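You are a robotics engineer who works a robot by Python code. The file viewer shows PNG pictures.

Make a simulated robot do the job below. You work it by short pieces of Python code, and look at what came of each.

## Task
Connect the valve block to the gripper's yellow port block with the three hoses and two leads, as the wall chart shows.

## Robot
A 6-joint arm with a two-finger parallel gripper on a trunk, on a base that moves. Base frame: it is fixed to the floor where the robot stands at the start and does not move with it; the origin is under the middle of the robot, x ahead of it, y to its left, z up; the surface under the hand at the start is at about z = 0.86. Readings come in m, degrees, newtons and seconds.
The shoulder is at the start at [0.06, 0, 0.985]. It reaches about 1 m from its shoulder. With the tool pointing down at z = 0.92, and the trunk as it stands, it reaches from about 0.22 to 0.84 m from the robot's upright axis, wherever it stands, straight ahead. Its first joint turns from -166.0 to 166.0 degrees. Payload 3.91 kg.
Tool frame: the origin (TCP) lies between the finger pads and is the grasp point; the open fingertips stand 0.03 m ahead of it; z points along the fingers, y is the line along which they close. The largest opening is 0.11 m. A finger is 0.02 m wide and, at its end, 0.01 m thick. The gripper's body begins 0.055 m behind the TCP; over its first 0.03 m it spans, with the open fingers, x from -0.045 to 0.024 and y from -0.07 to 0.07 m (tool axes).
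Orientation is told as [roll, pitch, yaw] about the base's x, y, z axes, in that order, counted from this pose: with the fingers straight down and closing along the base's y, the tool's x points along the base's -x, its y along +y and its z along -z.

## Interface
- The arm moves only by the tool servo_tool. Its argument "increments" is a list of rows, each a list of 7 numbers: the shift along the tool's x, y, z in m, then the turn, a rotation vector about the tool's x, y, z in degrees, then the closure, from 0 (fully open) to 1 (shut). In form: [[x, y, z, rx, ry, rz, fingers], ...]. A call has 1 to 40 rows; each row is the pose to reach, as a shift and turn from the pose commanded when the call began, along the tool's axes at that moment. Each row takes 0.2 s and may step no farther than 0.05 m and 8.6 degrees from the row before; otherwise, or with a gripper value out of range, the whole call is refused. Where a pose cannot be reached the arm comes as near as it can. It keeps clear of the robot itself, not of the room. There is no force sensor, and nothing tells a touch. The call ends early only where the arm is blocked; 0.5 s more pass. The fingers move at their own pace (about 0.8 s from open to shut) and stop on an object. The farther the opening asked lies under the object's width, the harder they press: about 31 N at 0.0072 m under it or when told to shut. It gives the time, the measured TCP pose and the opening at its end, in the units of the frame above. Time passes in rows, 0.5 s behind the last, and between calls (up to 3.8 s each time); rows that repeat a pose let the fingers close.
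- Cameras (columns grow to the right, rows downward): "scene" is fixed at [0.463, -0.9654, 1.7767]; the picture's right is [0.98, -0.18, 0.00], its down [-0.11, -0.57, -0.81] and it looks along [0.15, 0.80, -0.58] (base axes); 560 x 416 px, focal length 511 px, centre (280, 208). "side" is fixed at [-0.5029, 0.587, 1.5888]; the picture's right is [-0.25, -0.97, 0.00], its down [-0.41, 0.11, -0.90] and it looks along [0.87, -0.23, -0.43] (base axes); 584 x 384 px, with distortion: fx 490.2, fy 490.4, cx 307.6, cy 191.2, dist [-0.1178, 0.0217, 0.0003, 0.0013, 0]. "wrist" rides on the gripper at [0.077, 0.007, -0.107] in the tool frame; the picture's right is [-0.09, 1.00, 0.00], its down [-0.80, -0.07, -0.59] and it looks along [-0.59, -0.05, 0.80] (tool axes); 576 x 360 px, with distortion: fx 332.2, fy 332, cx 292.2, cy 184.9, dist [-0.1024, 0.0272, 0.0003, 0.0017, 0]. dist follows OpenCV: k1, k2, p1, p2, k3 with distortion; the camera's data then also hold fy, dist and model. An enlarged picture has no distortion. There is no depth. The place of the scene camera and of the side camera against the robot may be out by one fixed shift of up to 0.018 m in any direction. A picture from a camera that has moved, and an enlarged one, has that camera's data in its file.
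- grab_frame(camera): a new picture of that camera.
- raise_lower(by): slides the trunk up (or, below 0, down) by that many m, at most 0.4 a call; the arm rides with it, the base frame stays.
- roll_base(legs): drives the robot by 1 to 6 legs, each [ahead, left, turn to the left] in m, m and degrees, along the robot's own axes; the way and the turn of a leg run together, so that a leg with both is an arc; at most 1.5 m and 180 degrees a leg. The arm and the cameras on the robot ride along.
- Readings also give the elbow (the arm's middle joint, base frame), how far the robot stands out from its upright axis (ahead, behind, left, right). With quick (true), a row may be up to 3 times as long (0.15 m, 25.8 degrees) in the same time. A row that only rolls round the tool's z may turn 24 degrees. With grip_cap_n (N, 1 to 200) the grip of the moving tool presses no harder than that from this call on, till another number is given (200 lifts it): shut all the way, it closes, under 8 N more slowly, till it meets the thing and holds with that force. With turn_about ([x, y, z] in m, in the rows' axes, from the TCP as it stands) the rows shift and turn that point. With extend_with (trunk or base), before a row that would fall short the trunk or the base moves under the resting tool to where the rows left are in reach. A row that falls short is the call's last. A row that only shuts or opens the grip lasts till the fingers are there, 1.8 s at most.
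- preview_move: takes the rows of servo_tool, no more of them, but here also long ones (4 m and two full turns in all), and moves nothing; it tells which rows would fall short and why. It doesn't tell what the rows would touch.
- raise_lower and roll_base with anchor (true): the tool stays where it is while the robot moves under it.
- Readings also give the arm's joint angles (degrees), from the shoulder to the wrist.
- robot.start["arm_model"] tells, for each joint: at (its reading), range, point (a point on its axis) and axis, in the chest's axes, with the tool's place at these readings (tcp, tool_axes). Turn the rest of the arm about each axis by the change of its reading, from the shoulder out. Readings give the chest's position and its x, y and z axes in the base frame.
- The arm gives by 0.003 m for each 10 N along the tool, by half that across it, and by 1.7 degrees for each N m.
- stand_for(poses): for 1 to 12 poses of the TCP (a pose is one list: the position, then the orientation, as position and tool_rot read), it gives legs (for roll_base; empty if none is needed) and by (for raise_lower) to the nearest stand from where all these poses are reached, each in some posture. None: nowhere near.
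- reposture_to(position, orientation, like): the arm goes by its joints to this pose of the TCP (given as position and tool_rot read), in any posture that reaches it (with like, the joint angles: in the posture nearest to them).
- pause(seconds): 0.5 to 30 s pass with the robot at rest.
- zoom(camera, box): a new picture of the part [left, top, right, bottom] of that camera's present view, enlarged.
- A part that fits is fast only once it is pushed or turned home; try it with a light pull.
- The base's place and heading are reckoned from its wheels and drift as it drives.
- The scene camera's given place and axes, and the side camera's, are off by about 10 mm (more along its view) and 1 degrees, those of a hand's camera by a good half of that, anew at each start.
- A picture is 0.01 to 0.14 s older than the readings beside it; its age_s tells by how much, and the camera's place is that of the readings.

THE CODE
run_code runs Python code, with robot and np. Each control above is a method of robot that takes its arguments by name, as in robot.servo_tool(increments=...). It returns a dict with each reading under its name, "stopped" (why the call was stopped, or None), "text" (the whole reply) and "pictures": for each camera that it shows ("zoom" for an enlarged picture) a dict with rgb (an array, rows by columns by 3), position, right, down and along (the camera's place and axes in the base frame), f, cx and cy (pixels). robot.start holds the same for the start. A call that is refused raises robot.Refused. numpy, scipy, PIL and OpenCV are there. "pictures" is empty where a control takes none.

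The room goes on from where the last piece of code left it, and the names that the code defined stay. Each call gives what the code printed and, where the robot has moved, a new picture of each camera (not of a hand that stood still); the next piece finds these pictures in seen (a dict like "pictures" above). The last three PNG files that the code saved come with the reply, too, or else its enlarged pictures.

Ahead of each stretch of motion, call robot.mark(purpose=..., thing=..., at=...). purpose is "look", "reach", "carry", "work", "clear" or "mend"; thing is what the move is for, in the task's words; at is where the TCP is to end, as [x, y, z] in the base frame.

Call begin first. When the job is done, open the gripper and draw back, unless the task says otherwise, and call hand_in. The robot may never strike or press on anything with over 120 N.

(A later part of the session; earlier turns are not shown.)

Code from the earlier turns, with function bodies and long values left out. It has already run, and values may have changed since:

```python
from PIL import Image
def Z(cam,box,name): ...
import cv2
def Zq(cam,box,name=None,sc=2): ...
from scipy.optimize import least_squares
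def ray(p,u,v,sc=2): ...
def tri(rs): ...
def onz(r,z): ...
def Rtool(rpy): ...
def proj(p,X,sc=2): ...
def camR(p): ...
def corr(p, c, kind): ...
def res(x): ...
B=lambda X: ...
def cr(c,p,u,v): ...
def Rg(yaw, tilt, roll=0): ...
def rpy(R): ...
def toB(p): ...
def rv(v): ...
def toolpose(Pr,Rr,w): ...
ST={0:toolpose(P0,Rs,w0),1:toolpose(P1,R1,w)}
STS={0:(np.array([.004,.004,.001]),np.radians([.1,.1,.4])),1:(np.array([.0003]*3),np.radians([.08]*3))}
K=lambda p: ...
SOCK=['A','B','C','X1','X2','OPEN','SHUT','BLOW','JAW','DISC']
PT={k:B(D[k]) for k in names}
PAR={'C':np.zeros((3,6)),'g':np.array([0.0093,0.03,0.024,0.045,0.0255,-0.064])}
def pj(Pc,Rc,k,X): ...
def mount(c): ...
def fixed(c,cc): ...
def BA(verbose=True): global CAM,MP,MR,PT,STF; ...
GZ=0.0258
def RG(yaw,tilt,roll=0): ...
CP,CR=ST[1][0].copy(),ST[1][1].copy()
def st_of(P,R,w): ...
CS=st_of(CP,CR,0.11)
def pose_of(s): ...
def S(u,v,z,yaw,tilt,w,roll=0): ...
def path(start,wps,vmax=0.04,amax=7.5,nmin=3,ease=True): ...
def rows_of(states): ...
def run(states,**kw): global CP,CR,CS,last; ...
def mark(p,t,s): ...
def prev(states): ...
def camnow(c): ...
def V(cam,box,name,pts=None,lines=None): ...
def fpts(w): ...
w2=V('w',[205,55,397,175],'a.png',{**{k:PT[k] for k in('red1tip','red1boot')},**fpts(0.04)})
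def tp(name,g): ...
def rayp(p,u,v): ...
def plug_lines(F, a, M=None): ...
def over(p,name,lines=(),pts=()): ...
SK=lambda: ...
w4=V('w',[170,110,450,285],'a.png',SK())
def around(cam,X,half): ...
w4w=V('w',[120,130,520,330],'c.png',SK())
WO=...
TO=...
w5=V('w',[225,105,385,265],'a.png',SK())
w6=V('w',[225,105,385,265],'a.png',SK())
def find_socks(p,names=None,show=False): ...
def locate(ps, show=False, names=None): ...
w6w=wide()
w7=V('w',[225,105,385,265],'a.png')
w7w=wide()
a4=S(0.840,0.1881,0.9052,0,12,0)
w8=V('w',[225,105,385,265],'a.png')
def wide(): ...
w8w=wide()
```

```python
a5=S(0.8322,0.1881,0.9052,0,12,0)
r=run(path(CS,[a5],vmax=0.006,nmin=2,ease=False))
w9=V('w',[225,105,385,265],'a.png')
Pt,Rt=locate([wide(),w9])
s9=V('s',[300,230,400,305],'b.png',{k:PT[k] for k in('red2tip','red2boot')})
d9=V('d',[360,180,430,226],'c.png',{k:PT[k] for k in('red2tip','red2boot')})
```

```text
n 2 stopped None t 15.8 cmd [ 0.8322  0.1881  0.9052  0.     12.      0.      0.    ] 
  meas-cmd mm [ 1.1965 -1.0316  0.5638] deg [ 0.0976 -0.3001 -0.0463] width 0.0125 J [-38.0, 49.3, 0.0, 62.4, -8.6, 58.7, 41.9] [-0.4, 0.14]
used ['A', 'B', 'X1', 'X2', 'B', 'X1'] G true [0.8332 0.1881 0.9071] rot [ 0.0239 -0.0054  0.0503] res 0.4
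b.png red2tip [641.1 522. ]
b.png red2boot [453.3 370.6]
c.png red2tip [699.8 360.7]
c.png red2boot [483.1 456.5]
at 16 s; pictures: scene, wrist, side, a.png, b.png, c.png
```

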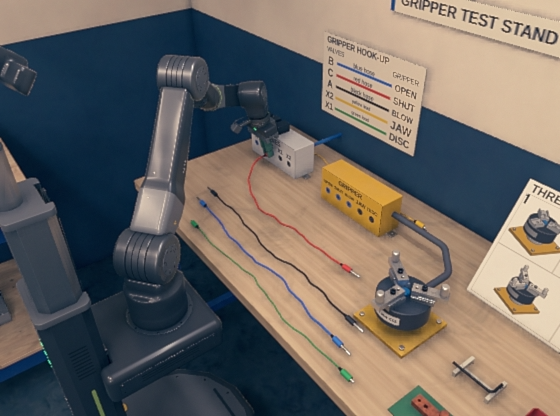

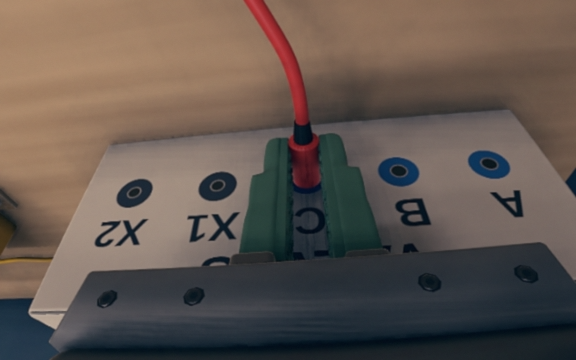

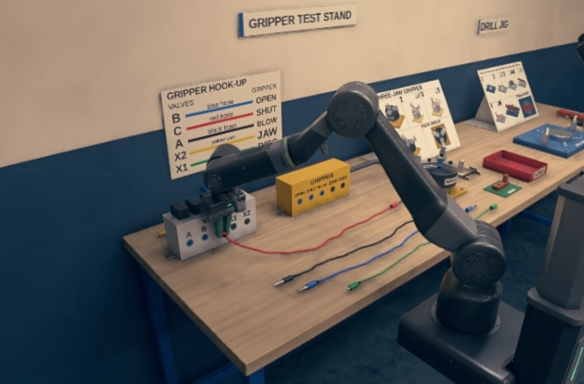

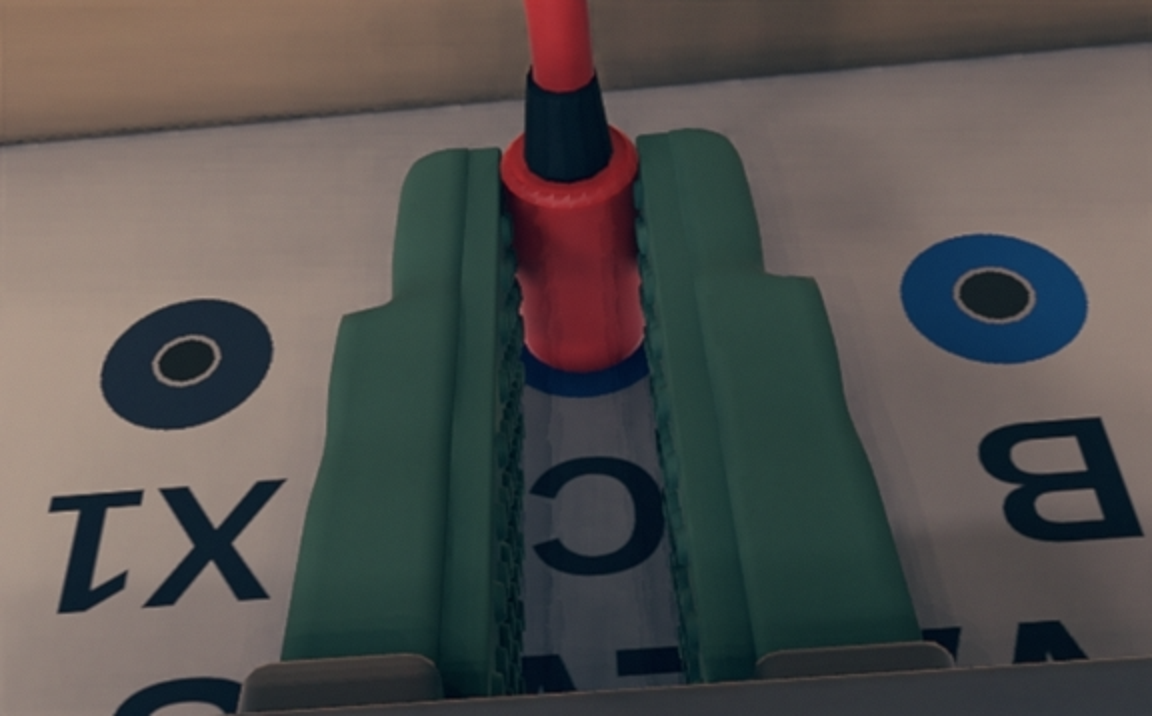

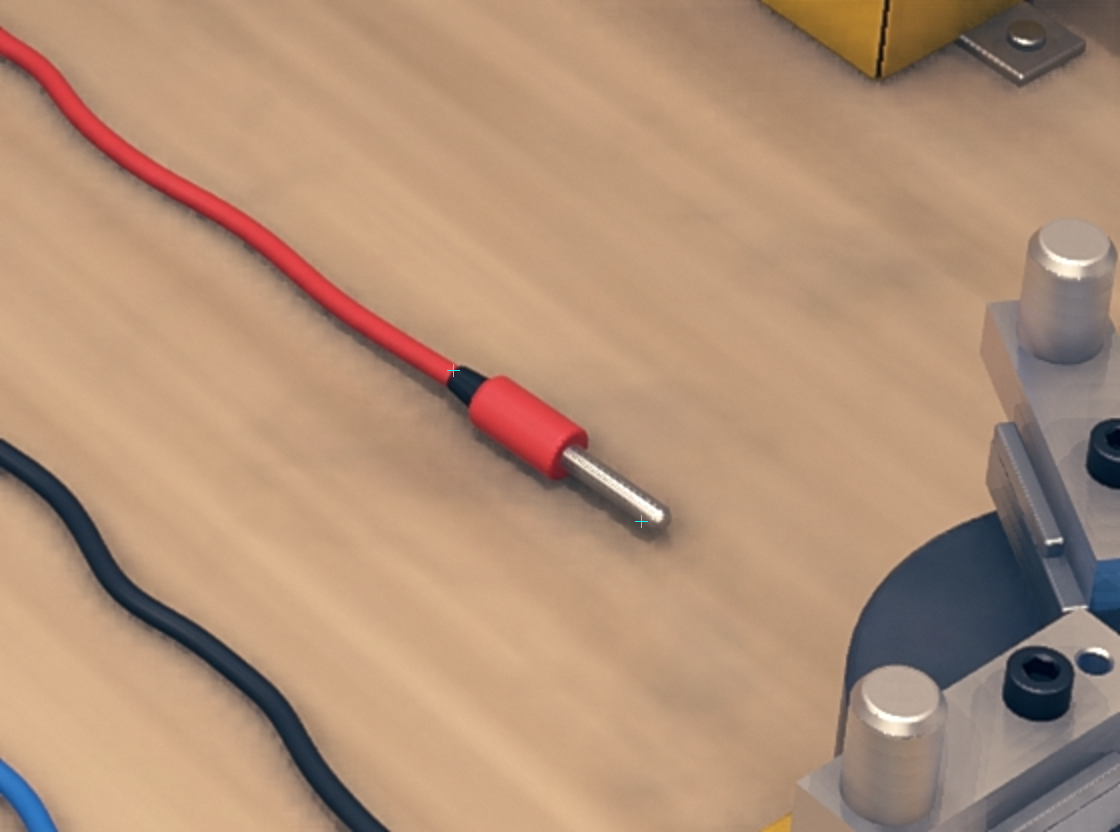

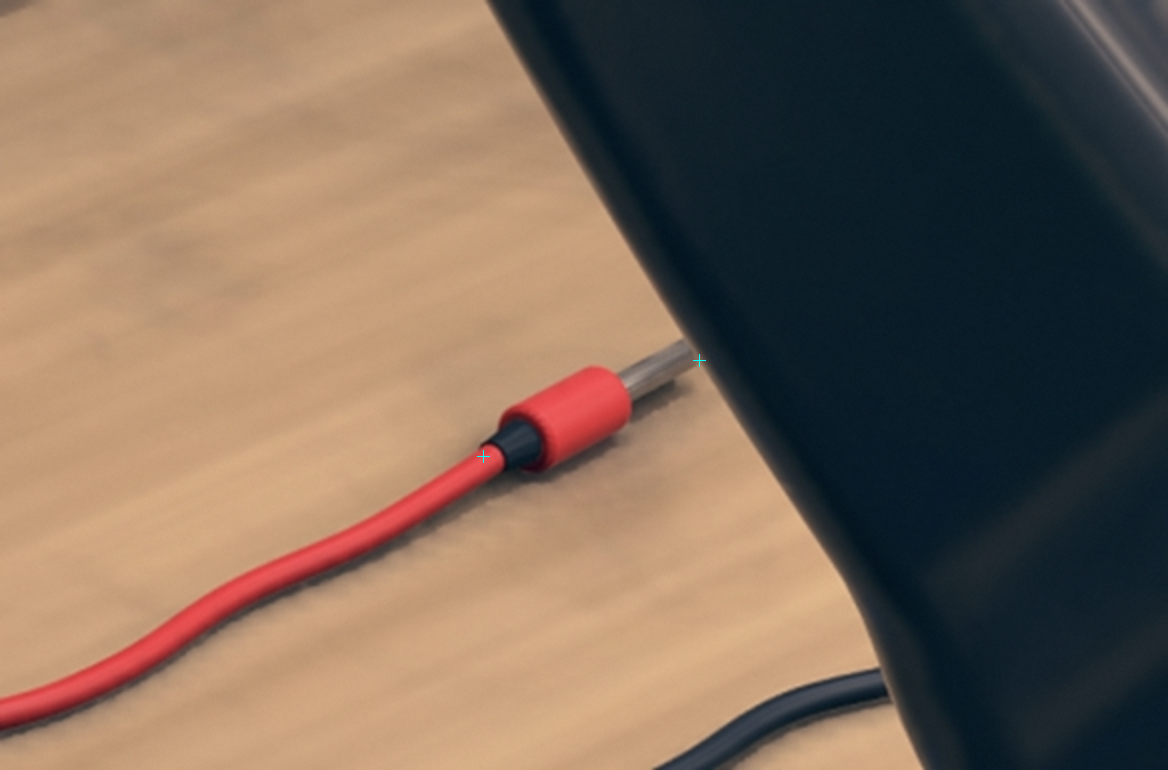

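```python
ZT=0.8612
BOX={'valve':([0.848,0.065,ZT],[0.926,0.311,0.970]),'yellow':([0.849,-0.314,ZT],[0.927,-0.066,0.970]),'sol':([0.863,0.170,0.97],[0.912,0.295,1.003]),
 'wall':([1.08,-2,0],[1.3,2,3]),'conduit':([0.888,-0.49,0.905],[0.912,-0.31,0.93]),'cond2':([0.72,-0.57,0.89],[0.912,-0.47,0.93]),'pipe':([0.92,0.10,0.925],[1.08,0.12,0.942]),
 'testgrip':([0.575,-0.635,0.885],[0.745,-0.468,1.006]),'plate':([0.598,-0.63,ZT],[0.748,-0.478,0.872]),'board':([0.87,-0.9,ZT],[1.07,-0.585,1.15])}
def boxpts(lo,hi,n=5):
    g=np.stack(np.meshgrid(*[np.linspace(a,b,n) for a,b in zip(lo,hi)]),-1).reshape(-1,3); return g
def handpts(w):
    w=max(w,0.013); P=[]
    for s in(1,-1):
        P+=[boxpts([-.01,s*w/2,0.005],[.01,s*(w/2+.01),0.03],4),boxpts([-.012,s*w/2,-0.055],[.012,s*(w/2+.017),0.005],5)]
    P+=[boxpts([-.024,-.058,-.10],[.024,.058,-.055],7),boxpts([-.046,-.028,-.115],[-.024,.028,-.066],5),boxpts([-.045,-.045,-.26],[.045,.045,-.11],5),boxpts([.065,-.015,-.135],[.11,.025,-.098],3)]
    return np.concatenate(P)
def clear(states,skip=()):
    sts=[CS]+list(states); fine=[a+(b-a)*t for a,b in zip(sts[:-1],sts[1:]) for t in(0.33,0.67,1)]
    out={}
    for s in fine:
        P,R=pose_of(s); X=P+handpts(s[6])@R.T
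        out['table']=min(out.get('table',9),X[:,2].min()-ZT)
        for k,(lo,hi) in BOX.items():
            if k in skip: continue
            d=np.linalg.norm(np.maximum(np.maximum(np.array(lo)-X,X-np.array(hi)),0),axis=1).min(); out[k]=min(out.get(k,9),d)
    o={k:round(float(v)*1000,1) for k,v in out.items() if v<0.03}; print('clearance mm',o); return o
def seated(k): BOX['plug'+k]=(PT[k]+[-0.036,-0.007,-0.007],PT[k]+[0,0.007,0.007])
def plug_from(p,boot,tip,z,back=0.0212):
    b=onz(rayp(p,*boot),z); t=onz(rayp(p,*tip),z); L=np.linalg.norm(t-b); a=(t-b)/L
    G=b+a*back; yaw=np.degrees(np.arctan2(a[1],a[0])); print('boot',b,'tip',t,'len',round(L,4),'G',G,'yaw',round(yaw,1)); return G,yaw
print(PT['red2boot'],PT['red1boot'])
G,yaw=plug_from(s9,(452,375),(659,515),PT['red2boot'][2])
rel=CS.copy(); rel[6]=0.028
up=S(0.822,0.188,0.935,0,12,0.03)
h=S(G[0],G[1],0.868+0.035,yaw,12,0.036)
pp=path(rel,[up,S(0.765,0.10,0.965,-15,12,0.036),S(0.705,-0.27,0.945,yaw+10,12,0.036),h],vmax=0.045)
clear([rel]+pp); prev([rel]+pp)
```

```text
[ 0.6915 -0.3339  0.8684] [0.6964 0.261  0.8683]
boot [ 0.6903 -0.3349  0.8684] tip [ 0.6961 -0.3982  0.8684] len 0.0636 G [ 0.6922 -0.356   0.8684] yaw -84.7
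clearance mm {'valve': 5.1, 'sol': 5.1}
every row is in reach
at 16 s; pictures: scene, wrist, side
```

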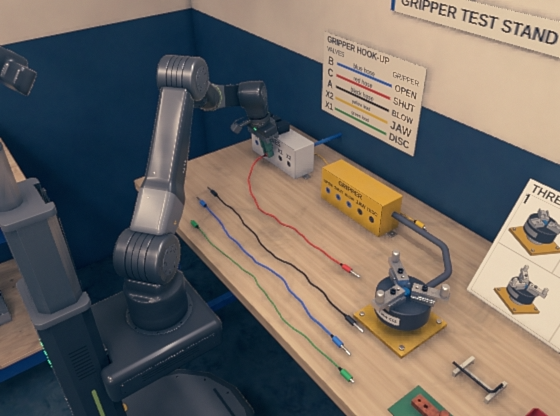

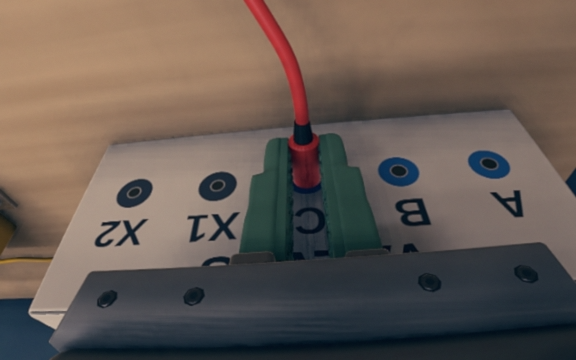

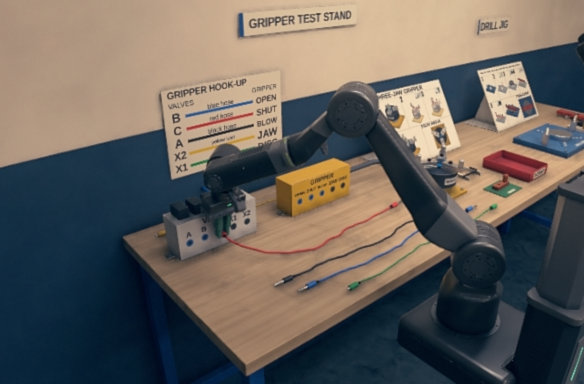

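```python
def letgo(thing,w=0.028,dz=0.028,du=-0.010):
    rel=CS.copy(); rel[6]=w
    up=rel.copy(); up[0]+=du; up[2]+=dz
    mid=(rel+up)/2
    mark('clear',thing,up)
    return run([rel,mid,up])
r=letgo('red hose'); seated('C')
pp=path(CS,[S(0.765,0.10,0.960,-15,12,0.036),S(0.705,-0.27,0.945,yaw+10,12,0.036),h],vmax=0.045)
clear(pp)
mark('reach','red hose',h)
r=run(pp)
wa=V('w',[205,55,397,175],'a.png')
sa=V('s',[235,125,315,185],'b.png')
da=V('d',around('d',PT['C'],30),'c.png')
```

```text
n 3 stopped None t 17.3 cmd [ 0.8222  0.1881  0.9332  0.     12.      0.      0.028 ] 
  meas-cmd mm [-1.199  -0.2001  0.0638] deg [ 0.1954 -0.2001 -0.0255] width 0.0283 J [-38.7, 46.4, 0.0, 63.1, -8.6, 61.1, 42.2] [-0.4, 0.14]
clearance mm {'valve': 19.0, 'plugC': 16.5}
n 15 stopped None t 21.5 cmd [  0.6922  -0.356    0.903  -84.7034  12.       0.       0.036 ] 
  meas-cmd mm [-0.825   2.072  -0.2362] deg [ 0.2081 -0.0791 -0.0434] width 0.0356 J [13.3, 32.4, 0.0, 95.5, -14.8, 49.2, 80.9] [-0.4, 0.14]
at 22 s; pictures: scene, wrist, side, a.png, b.png, c.png
```

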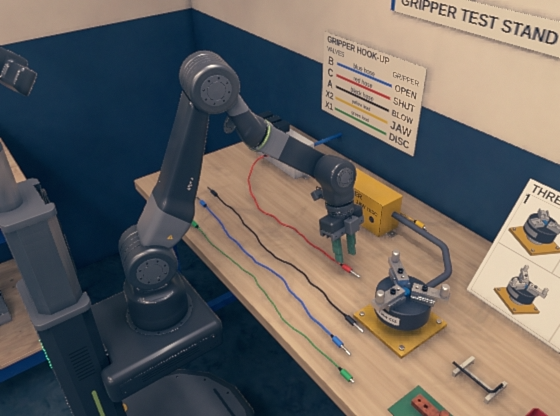

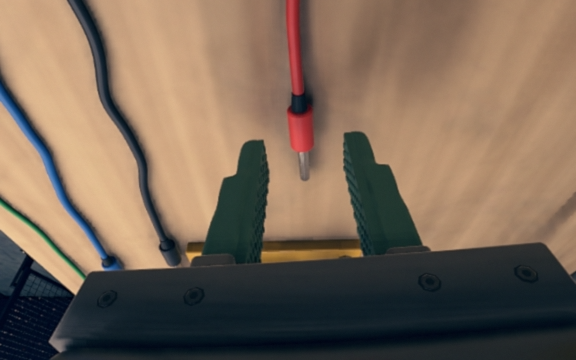

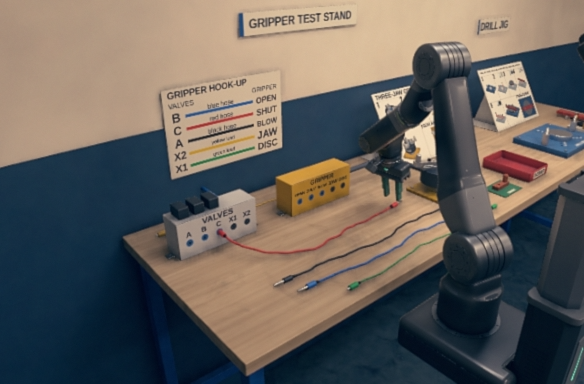

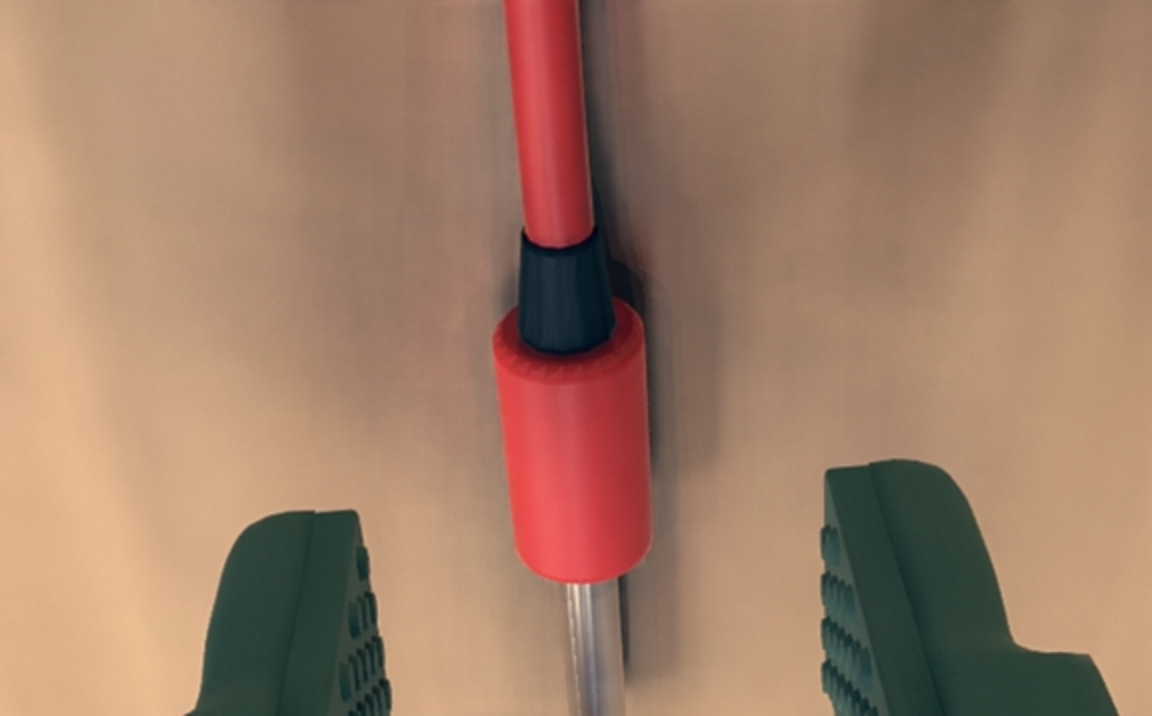

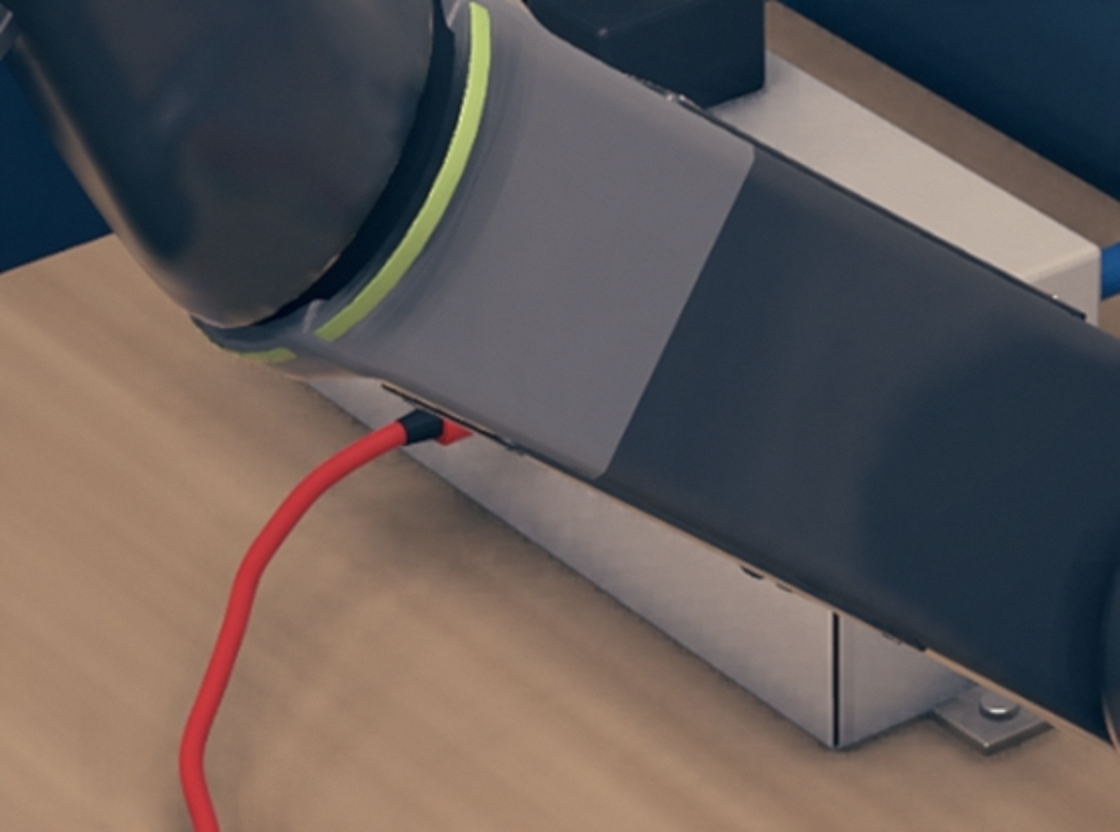

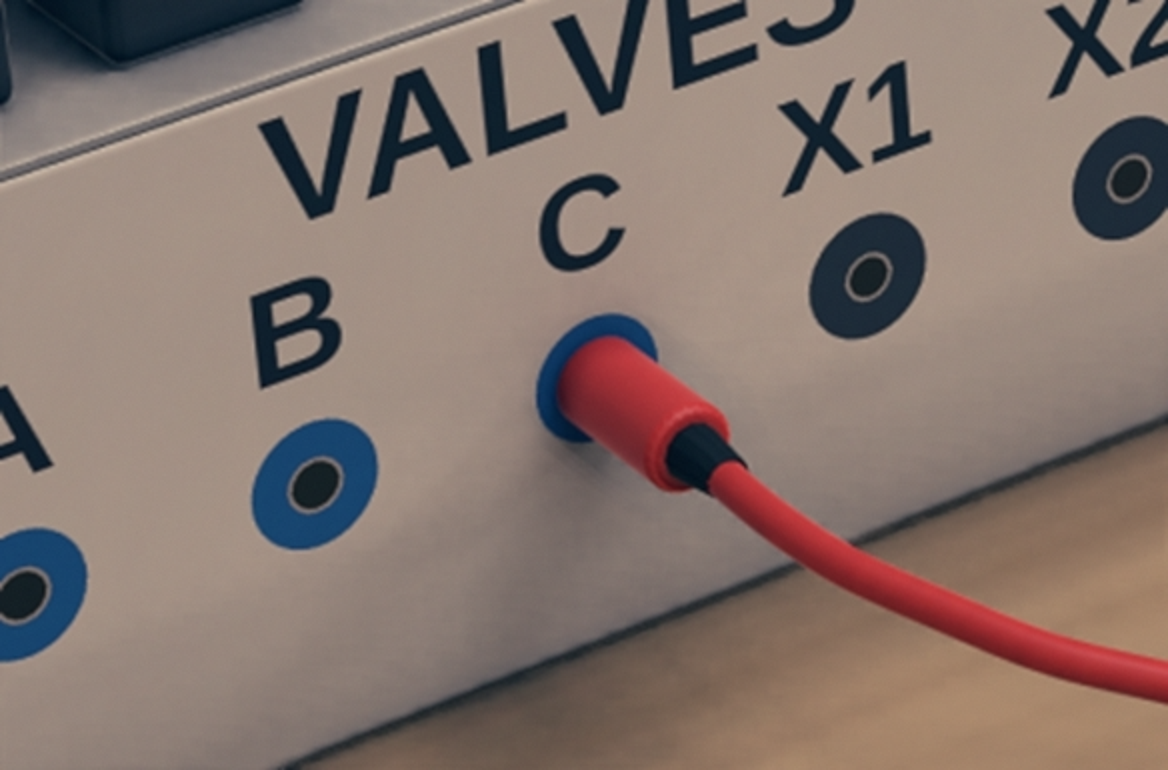

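```python
wa=V('w',[205,75,397,195],'a.png')
w2['cam']=(ST[2][0]+ST[2][1]@MP,ST[2][1]@MR)
def edges(p,rows,chan):
    im=p['big'].astype(float); out=[]
    for y in rows:
        s=chan(im[y-2:y+3].mean(0)); th=(s.max()+np.median(s))/2; idx=np.where(s>th)[0]; out.append((y,idx.min(),idx.max()))
    return out
red=lambda c:(c[:,0]-c[:,1])/(c.sum(1)+1)
for p,rows,z in((w2,[280,330,380,420],0.8677),(wa,[280,330,380,420],0.8677)):
    for y,a,b in edges(p,rows,red):
        A=onz(rayp(p,a,y),z);Bq=onz(rayp(p,b,y),z); print(y,a,b,np.linalg.norm(A-Bq))
```

```text
280 490 631 0.013464633287972658
330 496 634 0.013485259674172854
380 503 637 0.013406982528999507
420 508 640 0.013464022726485003
280 499 644 0.013535331186217171
330 505 647 0.013580321279046756
380 510 648 0.013529040549149982
420 515 649 0.013406296566290379
at 22 s; pictures: a.png
```

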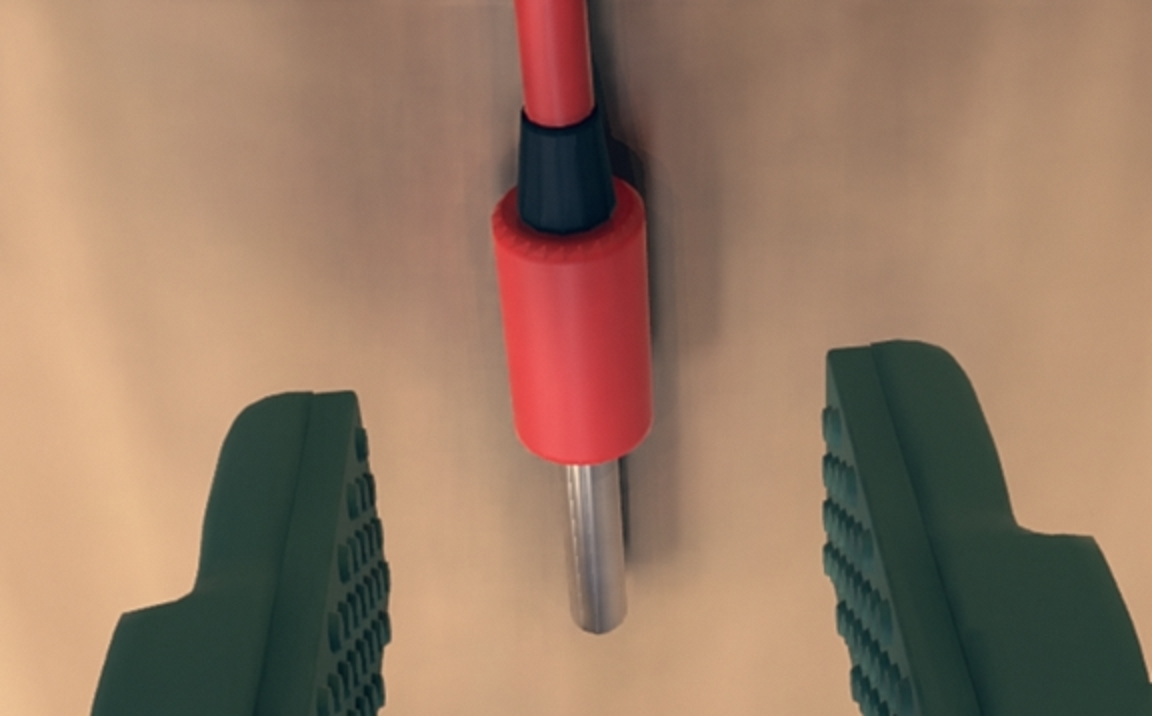

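```python
plug_from(w2,(543,111),(593,624),0.8677)
G,yaw=plug_from(wa,(559,108),(598,612),0.8679)
def grasp(G,yaw,thing,tilt=12,z=0.8682,w=0.026,roll=0):
    g=S(G[0],G[1],z,yaw,tilt,w,roll)
    pp=path(CS,[g],vmax=0.02); gs=g.copy(); gs[6]=0
    clear(pp); mark('reach',thing,g)
    return run(pp+[gs])
r=grasp(G,yaw,'red hose')
wg=V('w',[225,105,385,265],'a.png')
```

```text
boot [0.6968 0.2613 0.8677] tip [0.6976 0.3247 0.8677] len 0.0634 G [0.6971 0.2825 0.8677] yaw 89.3
boot [ 0.6899 -0.3428  0.8679] tip [ 0.6949 -0.4067  0.8679] len 0.064 G [ 0.6916 -0.364   0.8679] yaw -85.5
clearance mm {'table': 0.8}
n 5 stopped None t 23.2 cmd [  0.6916  -0.364    0.8682 -85.5342  12.       0.       0.    ] 
  meas-cmd mm [-0.0703 -0.2624 -0.8362] deg [ 0.3915  0.1276 -0.3536] width 0.0122 J [14.6, 36.3, 0.0, 96.3, -15.7, 44.8, 82.1] [-0.4, 0.14]
at 23 s; pictures: scene, wrist, side, a.png
```

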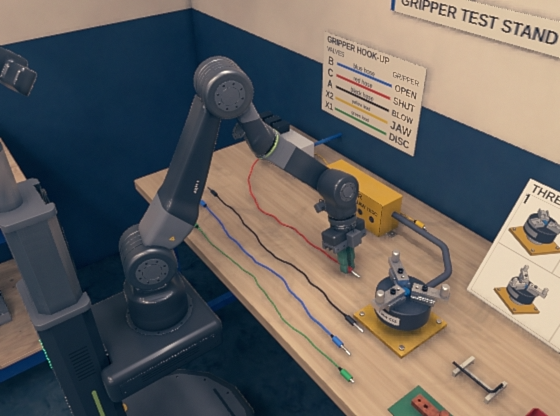

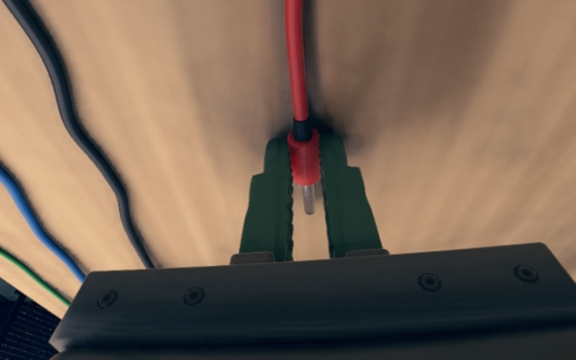

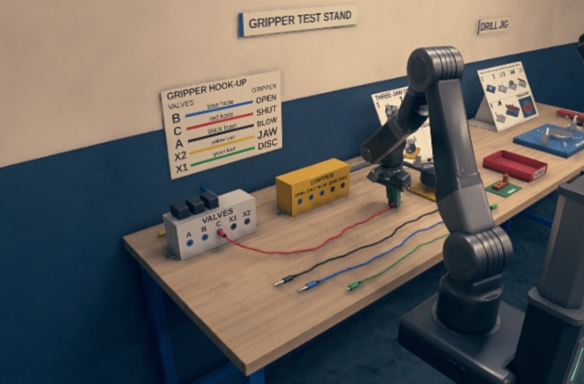

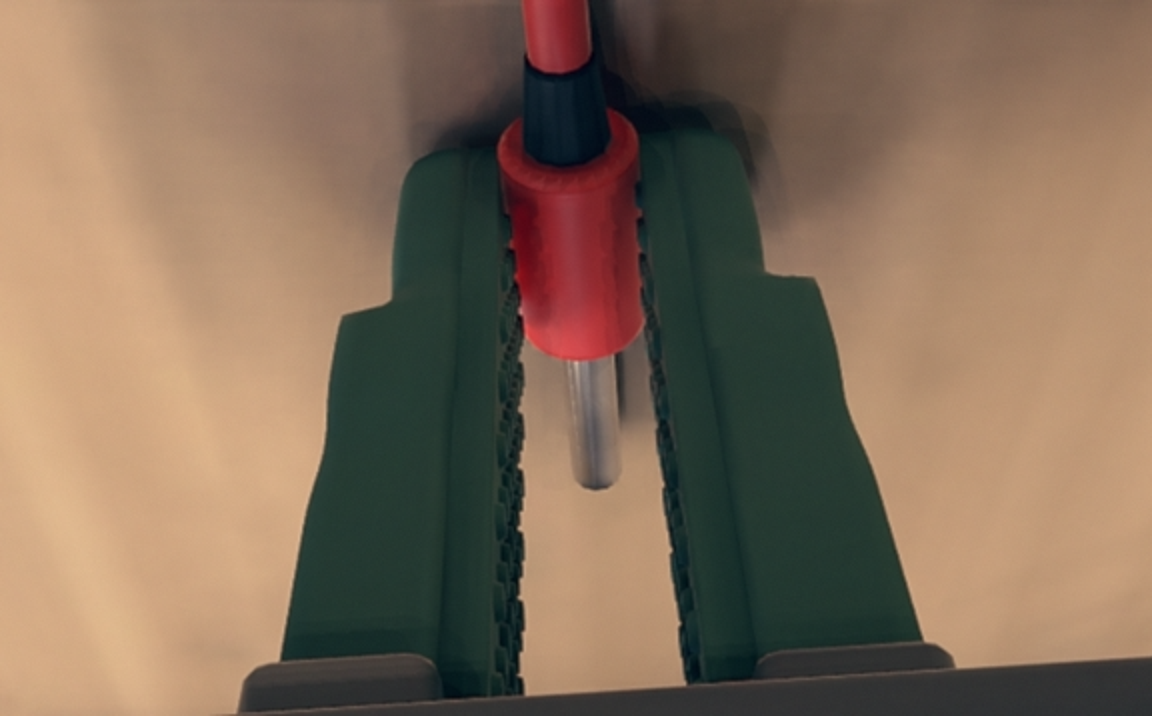

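```python
def spts(): 
    return {f's{i}':CP+CR@tp(('s',i),PAR['g']) for i in(2,1,-1,-2)}
sg_=V('s',around('s',CP+[0,0,0.01],42),'a.png',{**spts(),**fpts(0.0137)})
dg_=V('d',around('d',CP+[0,0,0.01],40),'b.png',{**spts(),**fpts(0.0137)})
```

```text
a.png s2 [597.5  35.8]
a.png s1 [522.9  80.6]
a.png s-1 [336.2 192.8]
a.png s-2 [257.2 240.2]
a.png f11 [555.2 558. ]
a.png f1-1 [505.8 590.3]
a.png f-11 [627.1 591.9]
a.png f-1-1 [577.6 624.8]
b.png s2 [328.8 172.2]
b.png s1 [404.7 199.8]
b.png s-1 [594.9 269.1]
b.png s-2 [675.6 298.4]
b.png f11 [535.7 543.4]
b.png f1-1 [586.3 563.5]
b.png f-11 [586.6 501.3]
b.png f-1-1 [637.1 521. ]
at 23 s; pictures: a.png, b.png
```

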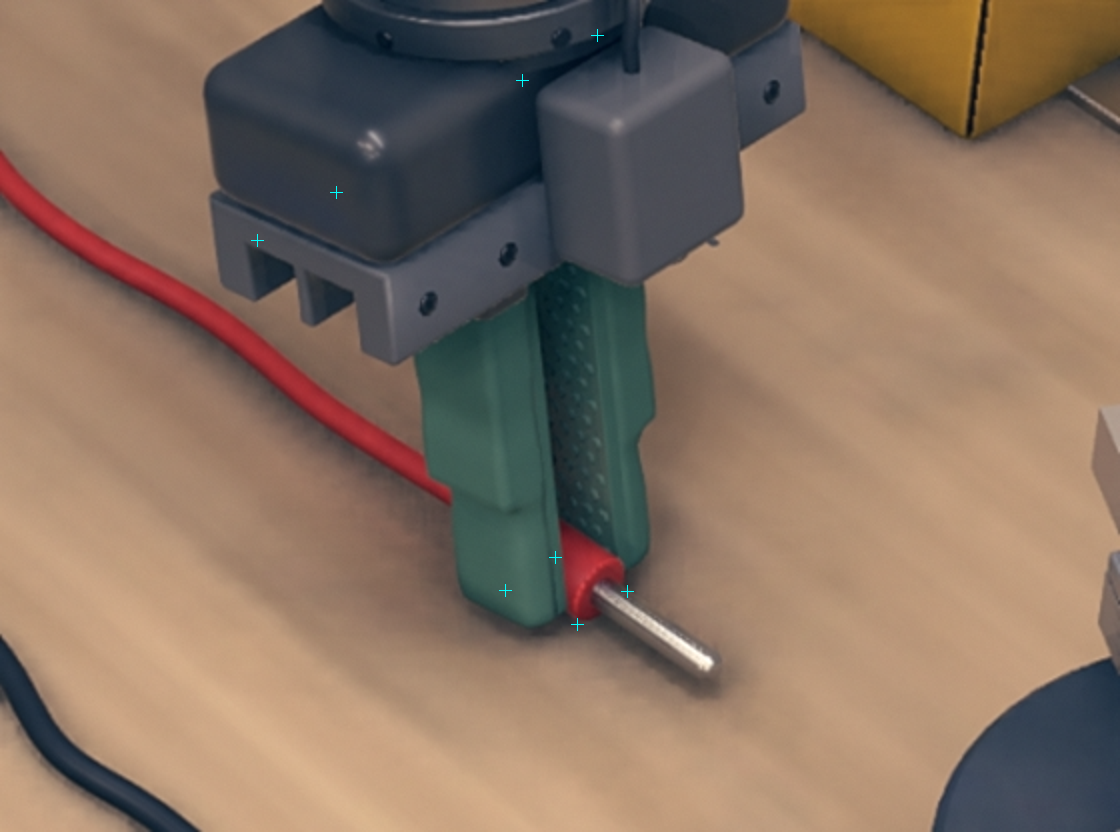

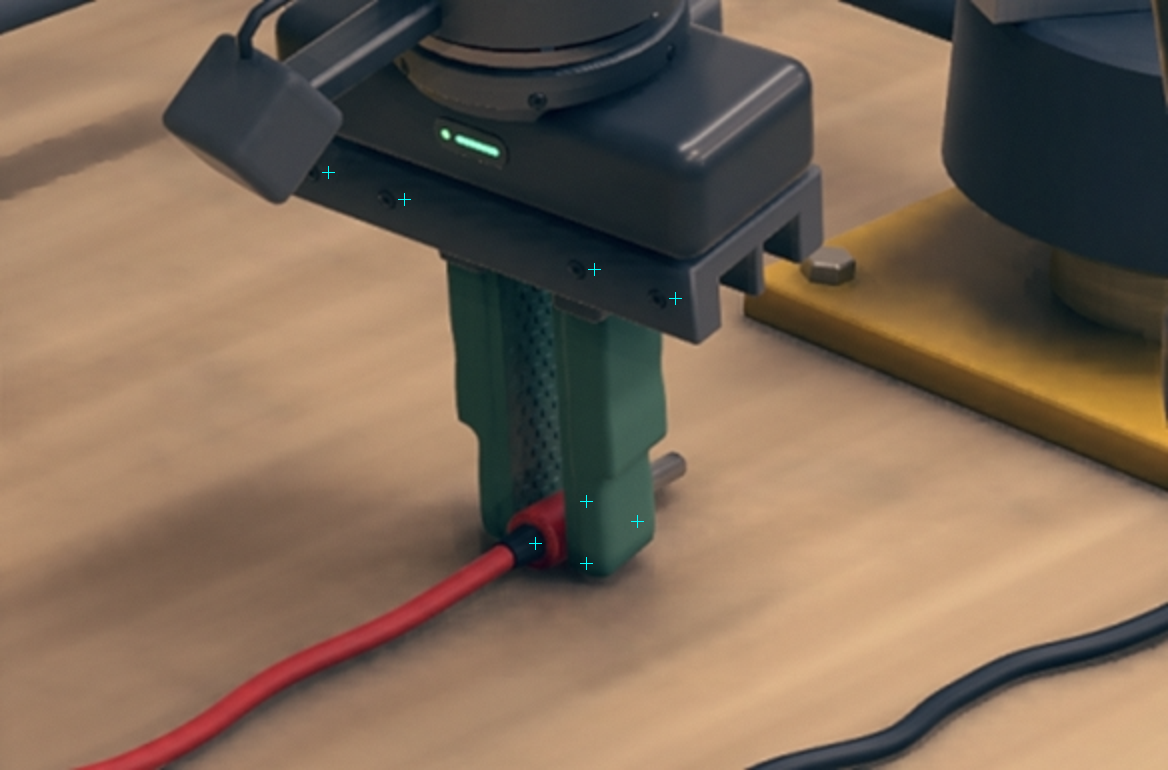

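```python
ST[5]=(CP.copy(),CR.copy()); STS[5]=(np.array([.001]*3),np.radians([.2]*3))
def tp(name,g):
    if name[0]=='f': return np.array([g[0]*name[1],((name[3] if len(name)>3 else 0.1101)/2+0.0004)*name[2],g[1]])
    return np.array([g[2]*(1 if name[0]=='s' else -1),(g[3] if abs(name[1])==2 else g[4])*np.sign(name[1]),g[5]])
TO+=[(('b',-2),'s',5,sg_['K'],428,303,1.5),(('b',-1),'s',5,sg_['K'],508,254,1.5),(('b',2),'s',5,sg_['K'],771,92,1.5),
 (('s',1),'d',5,dg_['K'],387,199,1.5),(('s',-1),'d',5,dg_['K'],576,269,1.5),(('s',-2),'d',5,dg_['K'],657,298,1.5)]
WO+=[('tip5','s',5,sg_['K'],706,662,2),('tip5','d',5,dg_['K'],674,464,2),('tip5','w',5,wg['K'],596,466,2),('boot5','d',5,dg_['K'],508,553,2),('boot5','w',5,wg['K'],559,52,2)]
PT['tip5']=np.array([0.695,-0.40,0.868]);PT['boot5']=np.array([0.69,-0.34,0.868])
s=BA()
for k in SOCK+['tip4','boot4','tip5','boot5','v_bl','g_bl','g_br','red1boot','red2boot']: print(k,PT[k])
Pt,Rt=STF[5]; print('tool frame tip',Rt.T@(PT['tip5']-Pt),'boot',Rt.T@(PT['boot5']-Pt))
Pt,Rt=STF[4]; print('tool frame tip',Rt.T@(PT['tip4']-Pt),'boot',Rt.T@(PT['boot4']-Pt))
```

```text
rms 0.47641460374063066 
cam [[-0.011   0.004   0.0234]
 [ 0.0006  0.0113 -0.0018]
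 [-0.0052 -0.0045 -0.0015]] [[-0.1174 -0.9424  0.4793]
 [ 0.0703 -0.4901 -0.0607]
 [-0.0863 -0.4717  0.4034]] 
mount [ 0.082   0.0022 -0.1056] g [ 0.0094  0.0299  0.0231  0.0457  0.0251 -0.0634]
st 0 [-0.8281 -0.9678 -0.7305] [-0.047   0.0124  0.1471]
st 1 [ 0.208   0.9349 -0.7439] [-0.043   0.055  -0.0139]
st 2 [-0.1794 -0.9849  0.2659] [-0.0229  0.0209 -0.0572]
st 4 [-0.6157 -1.2669  1.7425] [ 0.0024  0.0726 -0.0052]
st 5 [0.7193 1.4409 0.1225] [ 0.0117  0.0793 -0.1665]
  big ('blk1boot', 'd', 0) [-2.7881 -0.3741]
A [0.8477 0.2786 0.9056]
B [0.8479 0.2329 0.9057]
C [0.848  0.1872 0.9057]
X1 [0.8482 0.1414 0.9057]
X2 [0.8484 0.0956 0.9057]
OPEN [ 0.8491 -0.1     0.9056]
SHUT [ 0.8492 -0.1458  0.9056]
BLOW [ 0.8493 -0.1917  0.9057]
JAW [ 0.8494 -0.2375  0.9057]
DISC [ 0.8495 -0.2833  0.9058]
tip4 [0.8305 0.1866 0.9063]
boot4 [0.7671 0.186  0.906 ]
tip5 [ 0.695  -0.4014  0.8685]
boot5 [ 0.6904 -0.3389  0.8678]
v_bl [0.8491 0.3103 0.8623]
g_bl [ 0.8501 -0.0683  0.8622]
g_br [ 0.8515 -0.3155  0.8623]
red1boot [0.6962 0.2605 0.8678]
red2boot [ 0.6909 -0.3363  0.8678]
tool frame tip [-0.0381 -0.0002  0.0338] boot [ 0.0233 -0.      0.0214]
tool frame tip [-0.0414  0.0005  0.0358] boot [ 0.0207 -0.0001  0.023 ]
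at 23 s; pictures: none, as the robot has not moved
```

```python
pre=S(0.8492-0.0415-0.014,PT['SHUT'][1]-0.0003,0.9052,0,12,0)
pp=path(CS,[S(0.695,-0.352,0.898,-80,12,0),S(0.745,-0.20,0.915,-22,12,0),pre],vmax=0.035)
clear(pp); mark('carry','red hose',pre)
r=run(pp)
def look(k):
    global wl,sl,dl,wwl
    wl=V('w',[225,105,385,265],'a.png')
    Xc=PT[k]-[0.02,0,0]
    sl=V('s',around('s',Xc,24),'b.png',{k:PT[k]})
    dl=V('d',around('d',Xc,22),'c.png',{k:PT[k]})
    wwl=wide()
    return locate([wwl,wl])
Pt,Rt=look('SHUT')
```

```text
clearance mm {'table': 5.9}
n 14 stopped None t 27.0 cmd [ 0.7937 -0.1461  0.9052  0.     12.      0.      0.    ] 
  meas-cmd mm [ 0.1809  1.4259 -1.4362] deg [ 0.1958  0.1999 -0.0261] width 0.0122 J [-7.0, 34.9, 0.0, 88.0, -1.8, 45.3, 8.3] [-0.4, 0.14]
b.png SHUT [682.  360.7]
c.png SHUT [483.9 323.3]
used ['OPEN', 'SHUT', 'BLOW', 'JAW', 'OPEN', 'SHUT', 'BLOW'] G true [ 0.7945 -0.1447  0.9049] rot [ 0.0758 -0.0005 -0.046 ] res 0.3
at 27 s; pictures: scene, wrist, side, a.png, b.png, c.png
```

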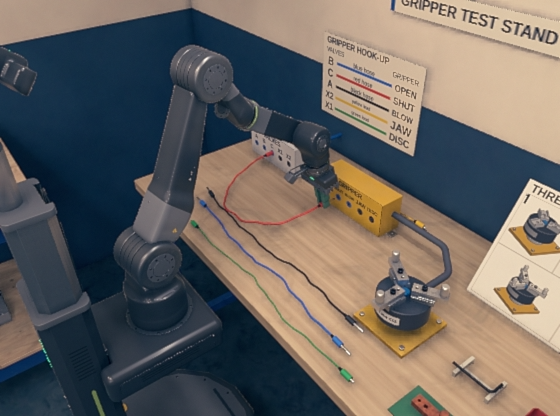

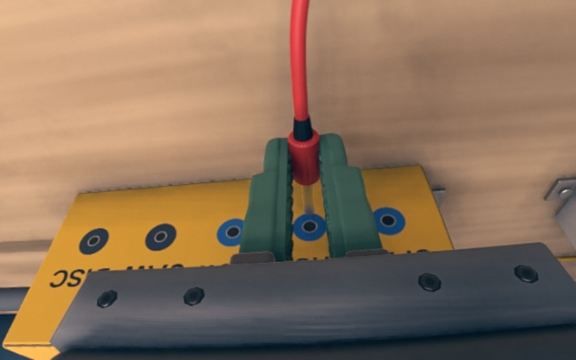

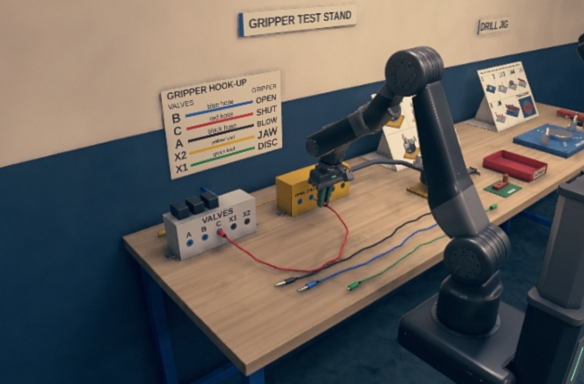

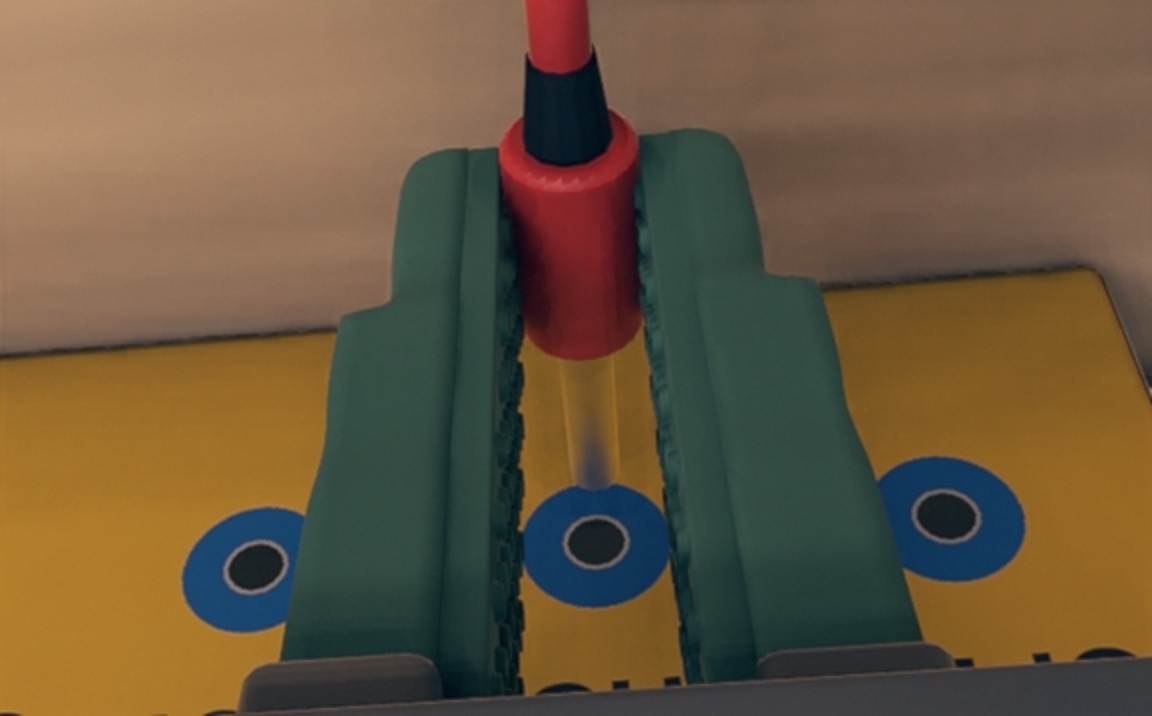

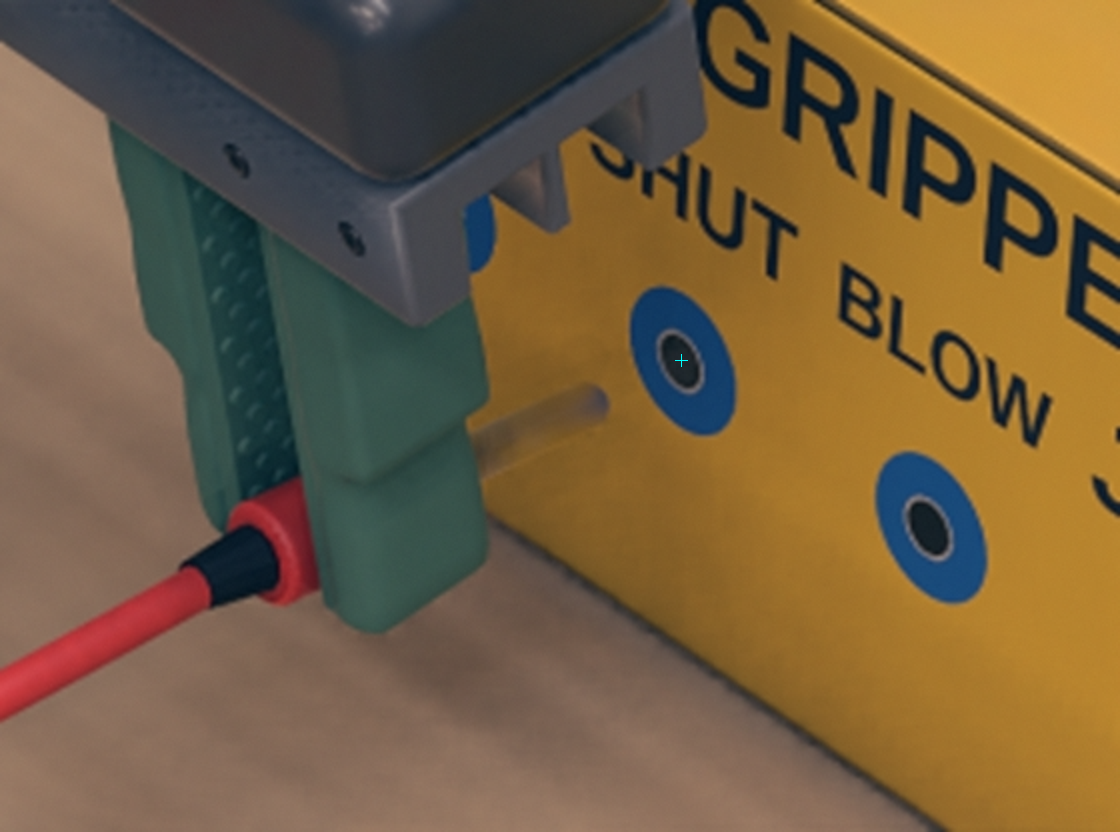

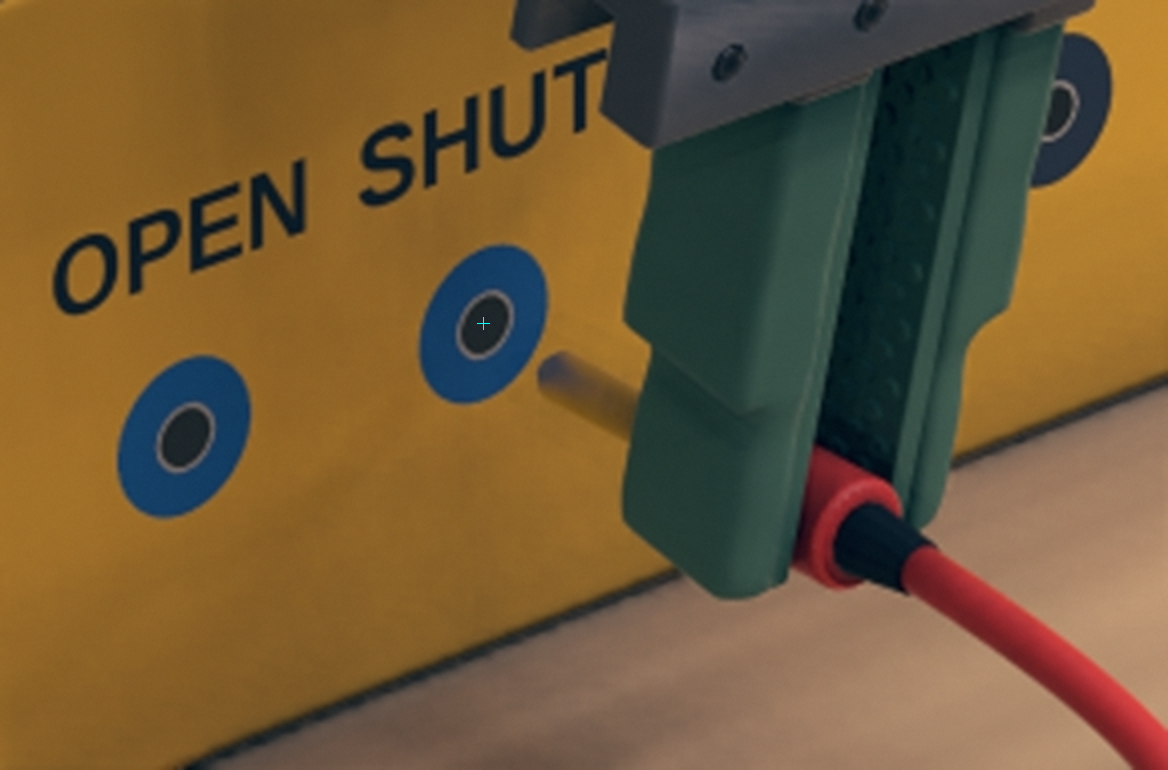

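```python
def align(k,tip,boot,Pt,Rt):
    cams={'w':dict(wl,cam=(Pt+Rt@MP,Rt@MR)),'s':sl,'d':dl}
    def T(o):
        def f(x): return np.concatenate([(pj(*cams[c]['cam'],cams[c]['K'],x)-uv)/(1.5 if c=='w' else 2) for c,uv in o.items()])
        s=least_squares(f,PT[k]-[0.03,0,0],x_scale=.001); return s.x,np.abs(s.fun).max().round(1)
    t,et=T(tip); b,eb=T(boot); a=t-b
    G=Pt+Rt@[0,0,GZ]
    print('tip',t,et,'boot',b,eb,'len',np.linalg.norm(a).round(4))
    print('socket-tip mm',(PT[k]-t)*1000,'yaw',np.degrees(np.arctan2(a[1],a[0])).round(2),'pitch up',np.degrees(np.arctan2(a[2],a[0])).round(2),'tip-G',(t-G)*1000,'boot-G',(b-G)*1000)
    return PT[k]-t,t,b
off,t_,b_=align('SHUT',{'w':(596,467),'s':(588,403),'d':(561,374)},{'w':(560,52),'s':(196,586),'d':(921,568)},Pt,Rt)
```

```text
tip [ 0.8343 -0.1449  0.9048] 0.6 boot [ 0.771  -0.1446  0.904 ] 0.5 len 0.0633
socket-tip mm [14.9242 -0.9147  0.83  ] yaw -0.31 pitch up 0.73 tip-G [39.8009 -0.2132 -0.1107] boot-G [-23.4758   0.1322  -0.9145]
at 27 s; pictures: none, as the robot has not moved
```

```python
def push(k,off,t_,b_,Pt,Rt,thing,seat=0.0355,over=0.0058,lead=0.007,fix=0.85):
    global NEU,GST
    G=Pt+Rt@[0,0,GZ]; a=t_-b_
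    dy=-(np.degrees(np.arctan2(a[1],a[0]))-0.2)*fix; dp=-np.degrees(np.arctan2(a[2],a[0]))*fix
    L=(t_-G)[0]
    s=CS.copy(); s[3]+=dy; s[4]+=dp
    s[1]+=off[1]-L*np.radians(dy); s[2]+=off[2]-L*np.radians(dp)
    trav=PT[k][0]-seat-b_[0]; NEU=CS[0]+trav; GST=G[0]+trav
    s1=s.copy(); s1[0]+=lead; s2=s.copy(); s2[0]=NEU+over
    n=int(np.ceil((s2[0]-s1[0])/0.008)); pp=[s1]+[s1+(s2-s1)*i/n for i in range(1,n+1)]
    print('neutral',round(NEU,4),'expected G at stop',round(GST,4)); mark('work',thing,s2)
    r=run(pp)
    p=V('w',[225,105,385,265],'a.png'); return locate([wide(),p])
def tug(d=0.0016):
    s=CS.copy(); s[0]=NEU-d
    r=run([(CS+s)/2,s])
    p=V('w',[225,105,385,265],'a.png'); return locate([wide(),p])
Pt2,Rt2=push('SHUT',off,t_,b_,Pt,Rt,'red hose')
```

```text
neutral 0.8364 expected G at stop 0.8372
n 7 stopped None t 28.8 cmd [ 0.8422 -0.1474  0.9065  0.4358 11.3814  0.      0.    ] 
  meas-cmd mm [-4.5208  0.3815 -0.9523] deg [0.1889 0.883  0.1347] width 0.0122 J [-6.2, 39.9, 0.0, 78.6, -1.2, 51.0, 6.3] [-0.4, 0.14]
used ['OPEN', 'BLOW', 'JAW', 'OPEN', 'BLOW'] G true [ 0.8368 -0.1459  0.9067] rot [-0.0035  0.0093  0.1214] res 0.2
at 29 s; pictures: scene, wrist, side, a.png
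```

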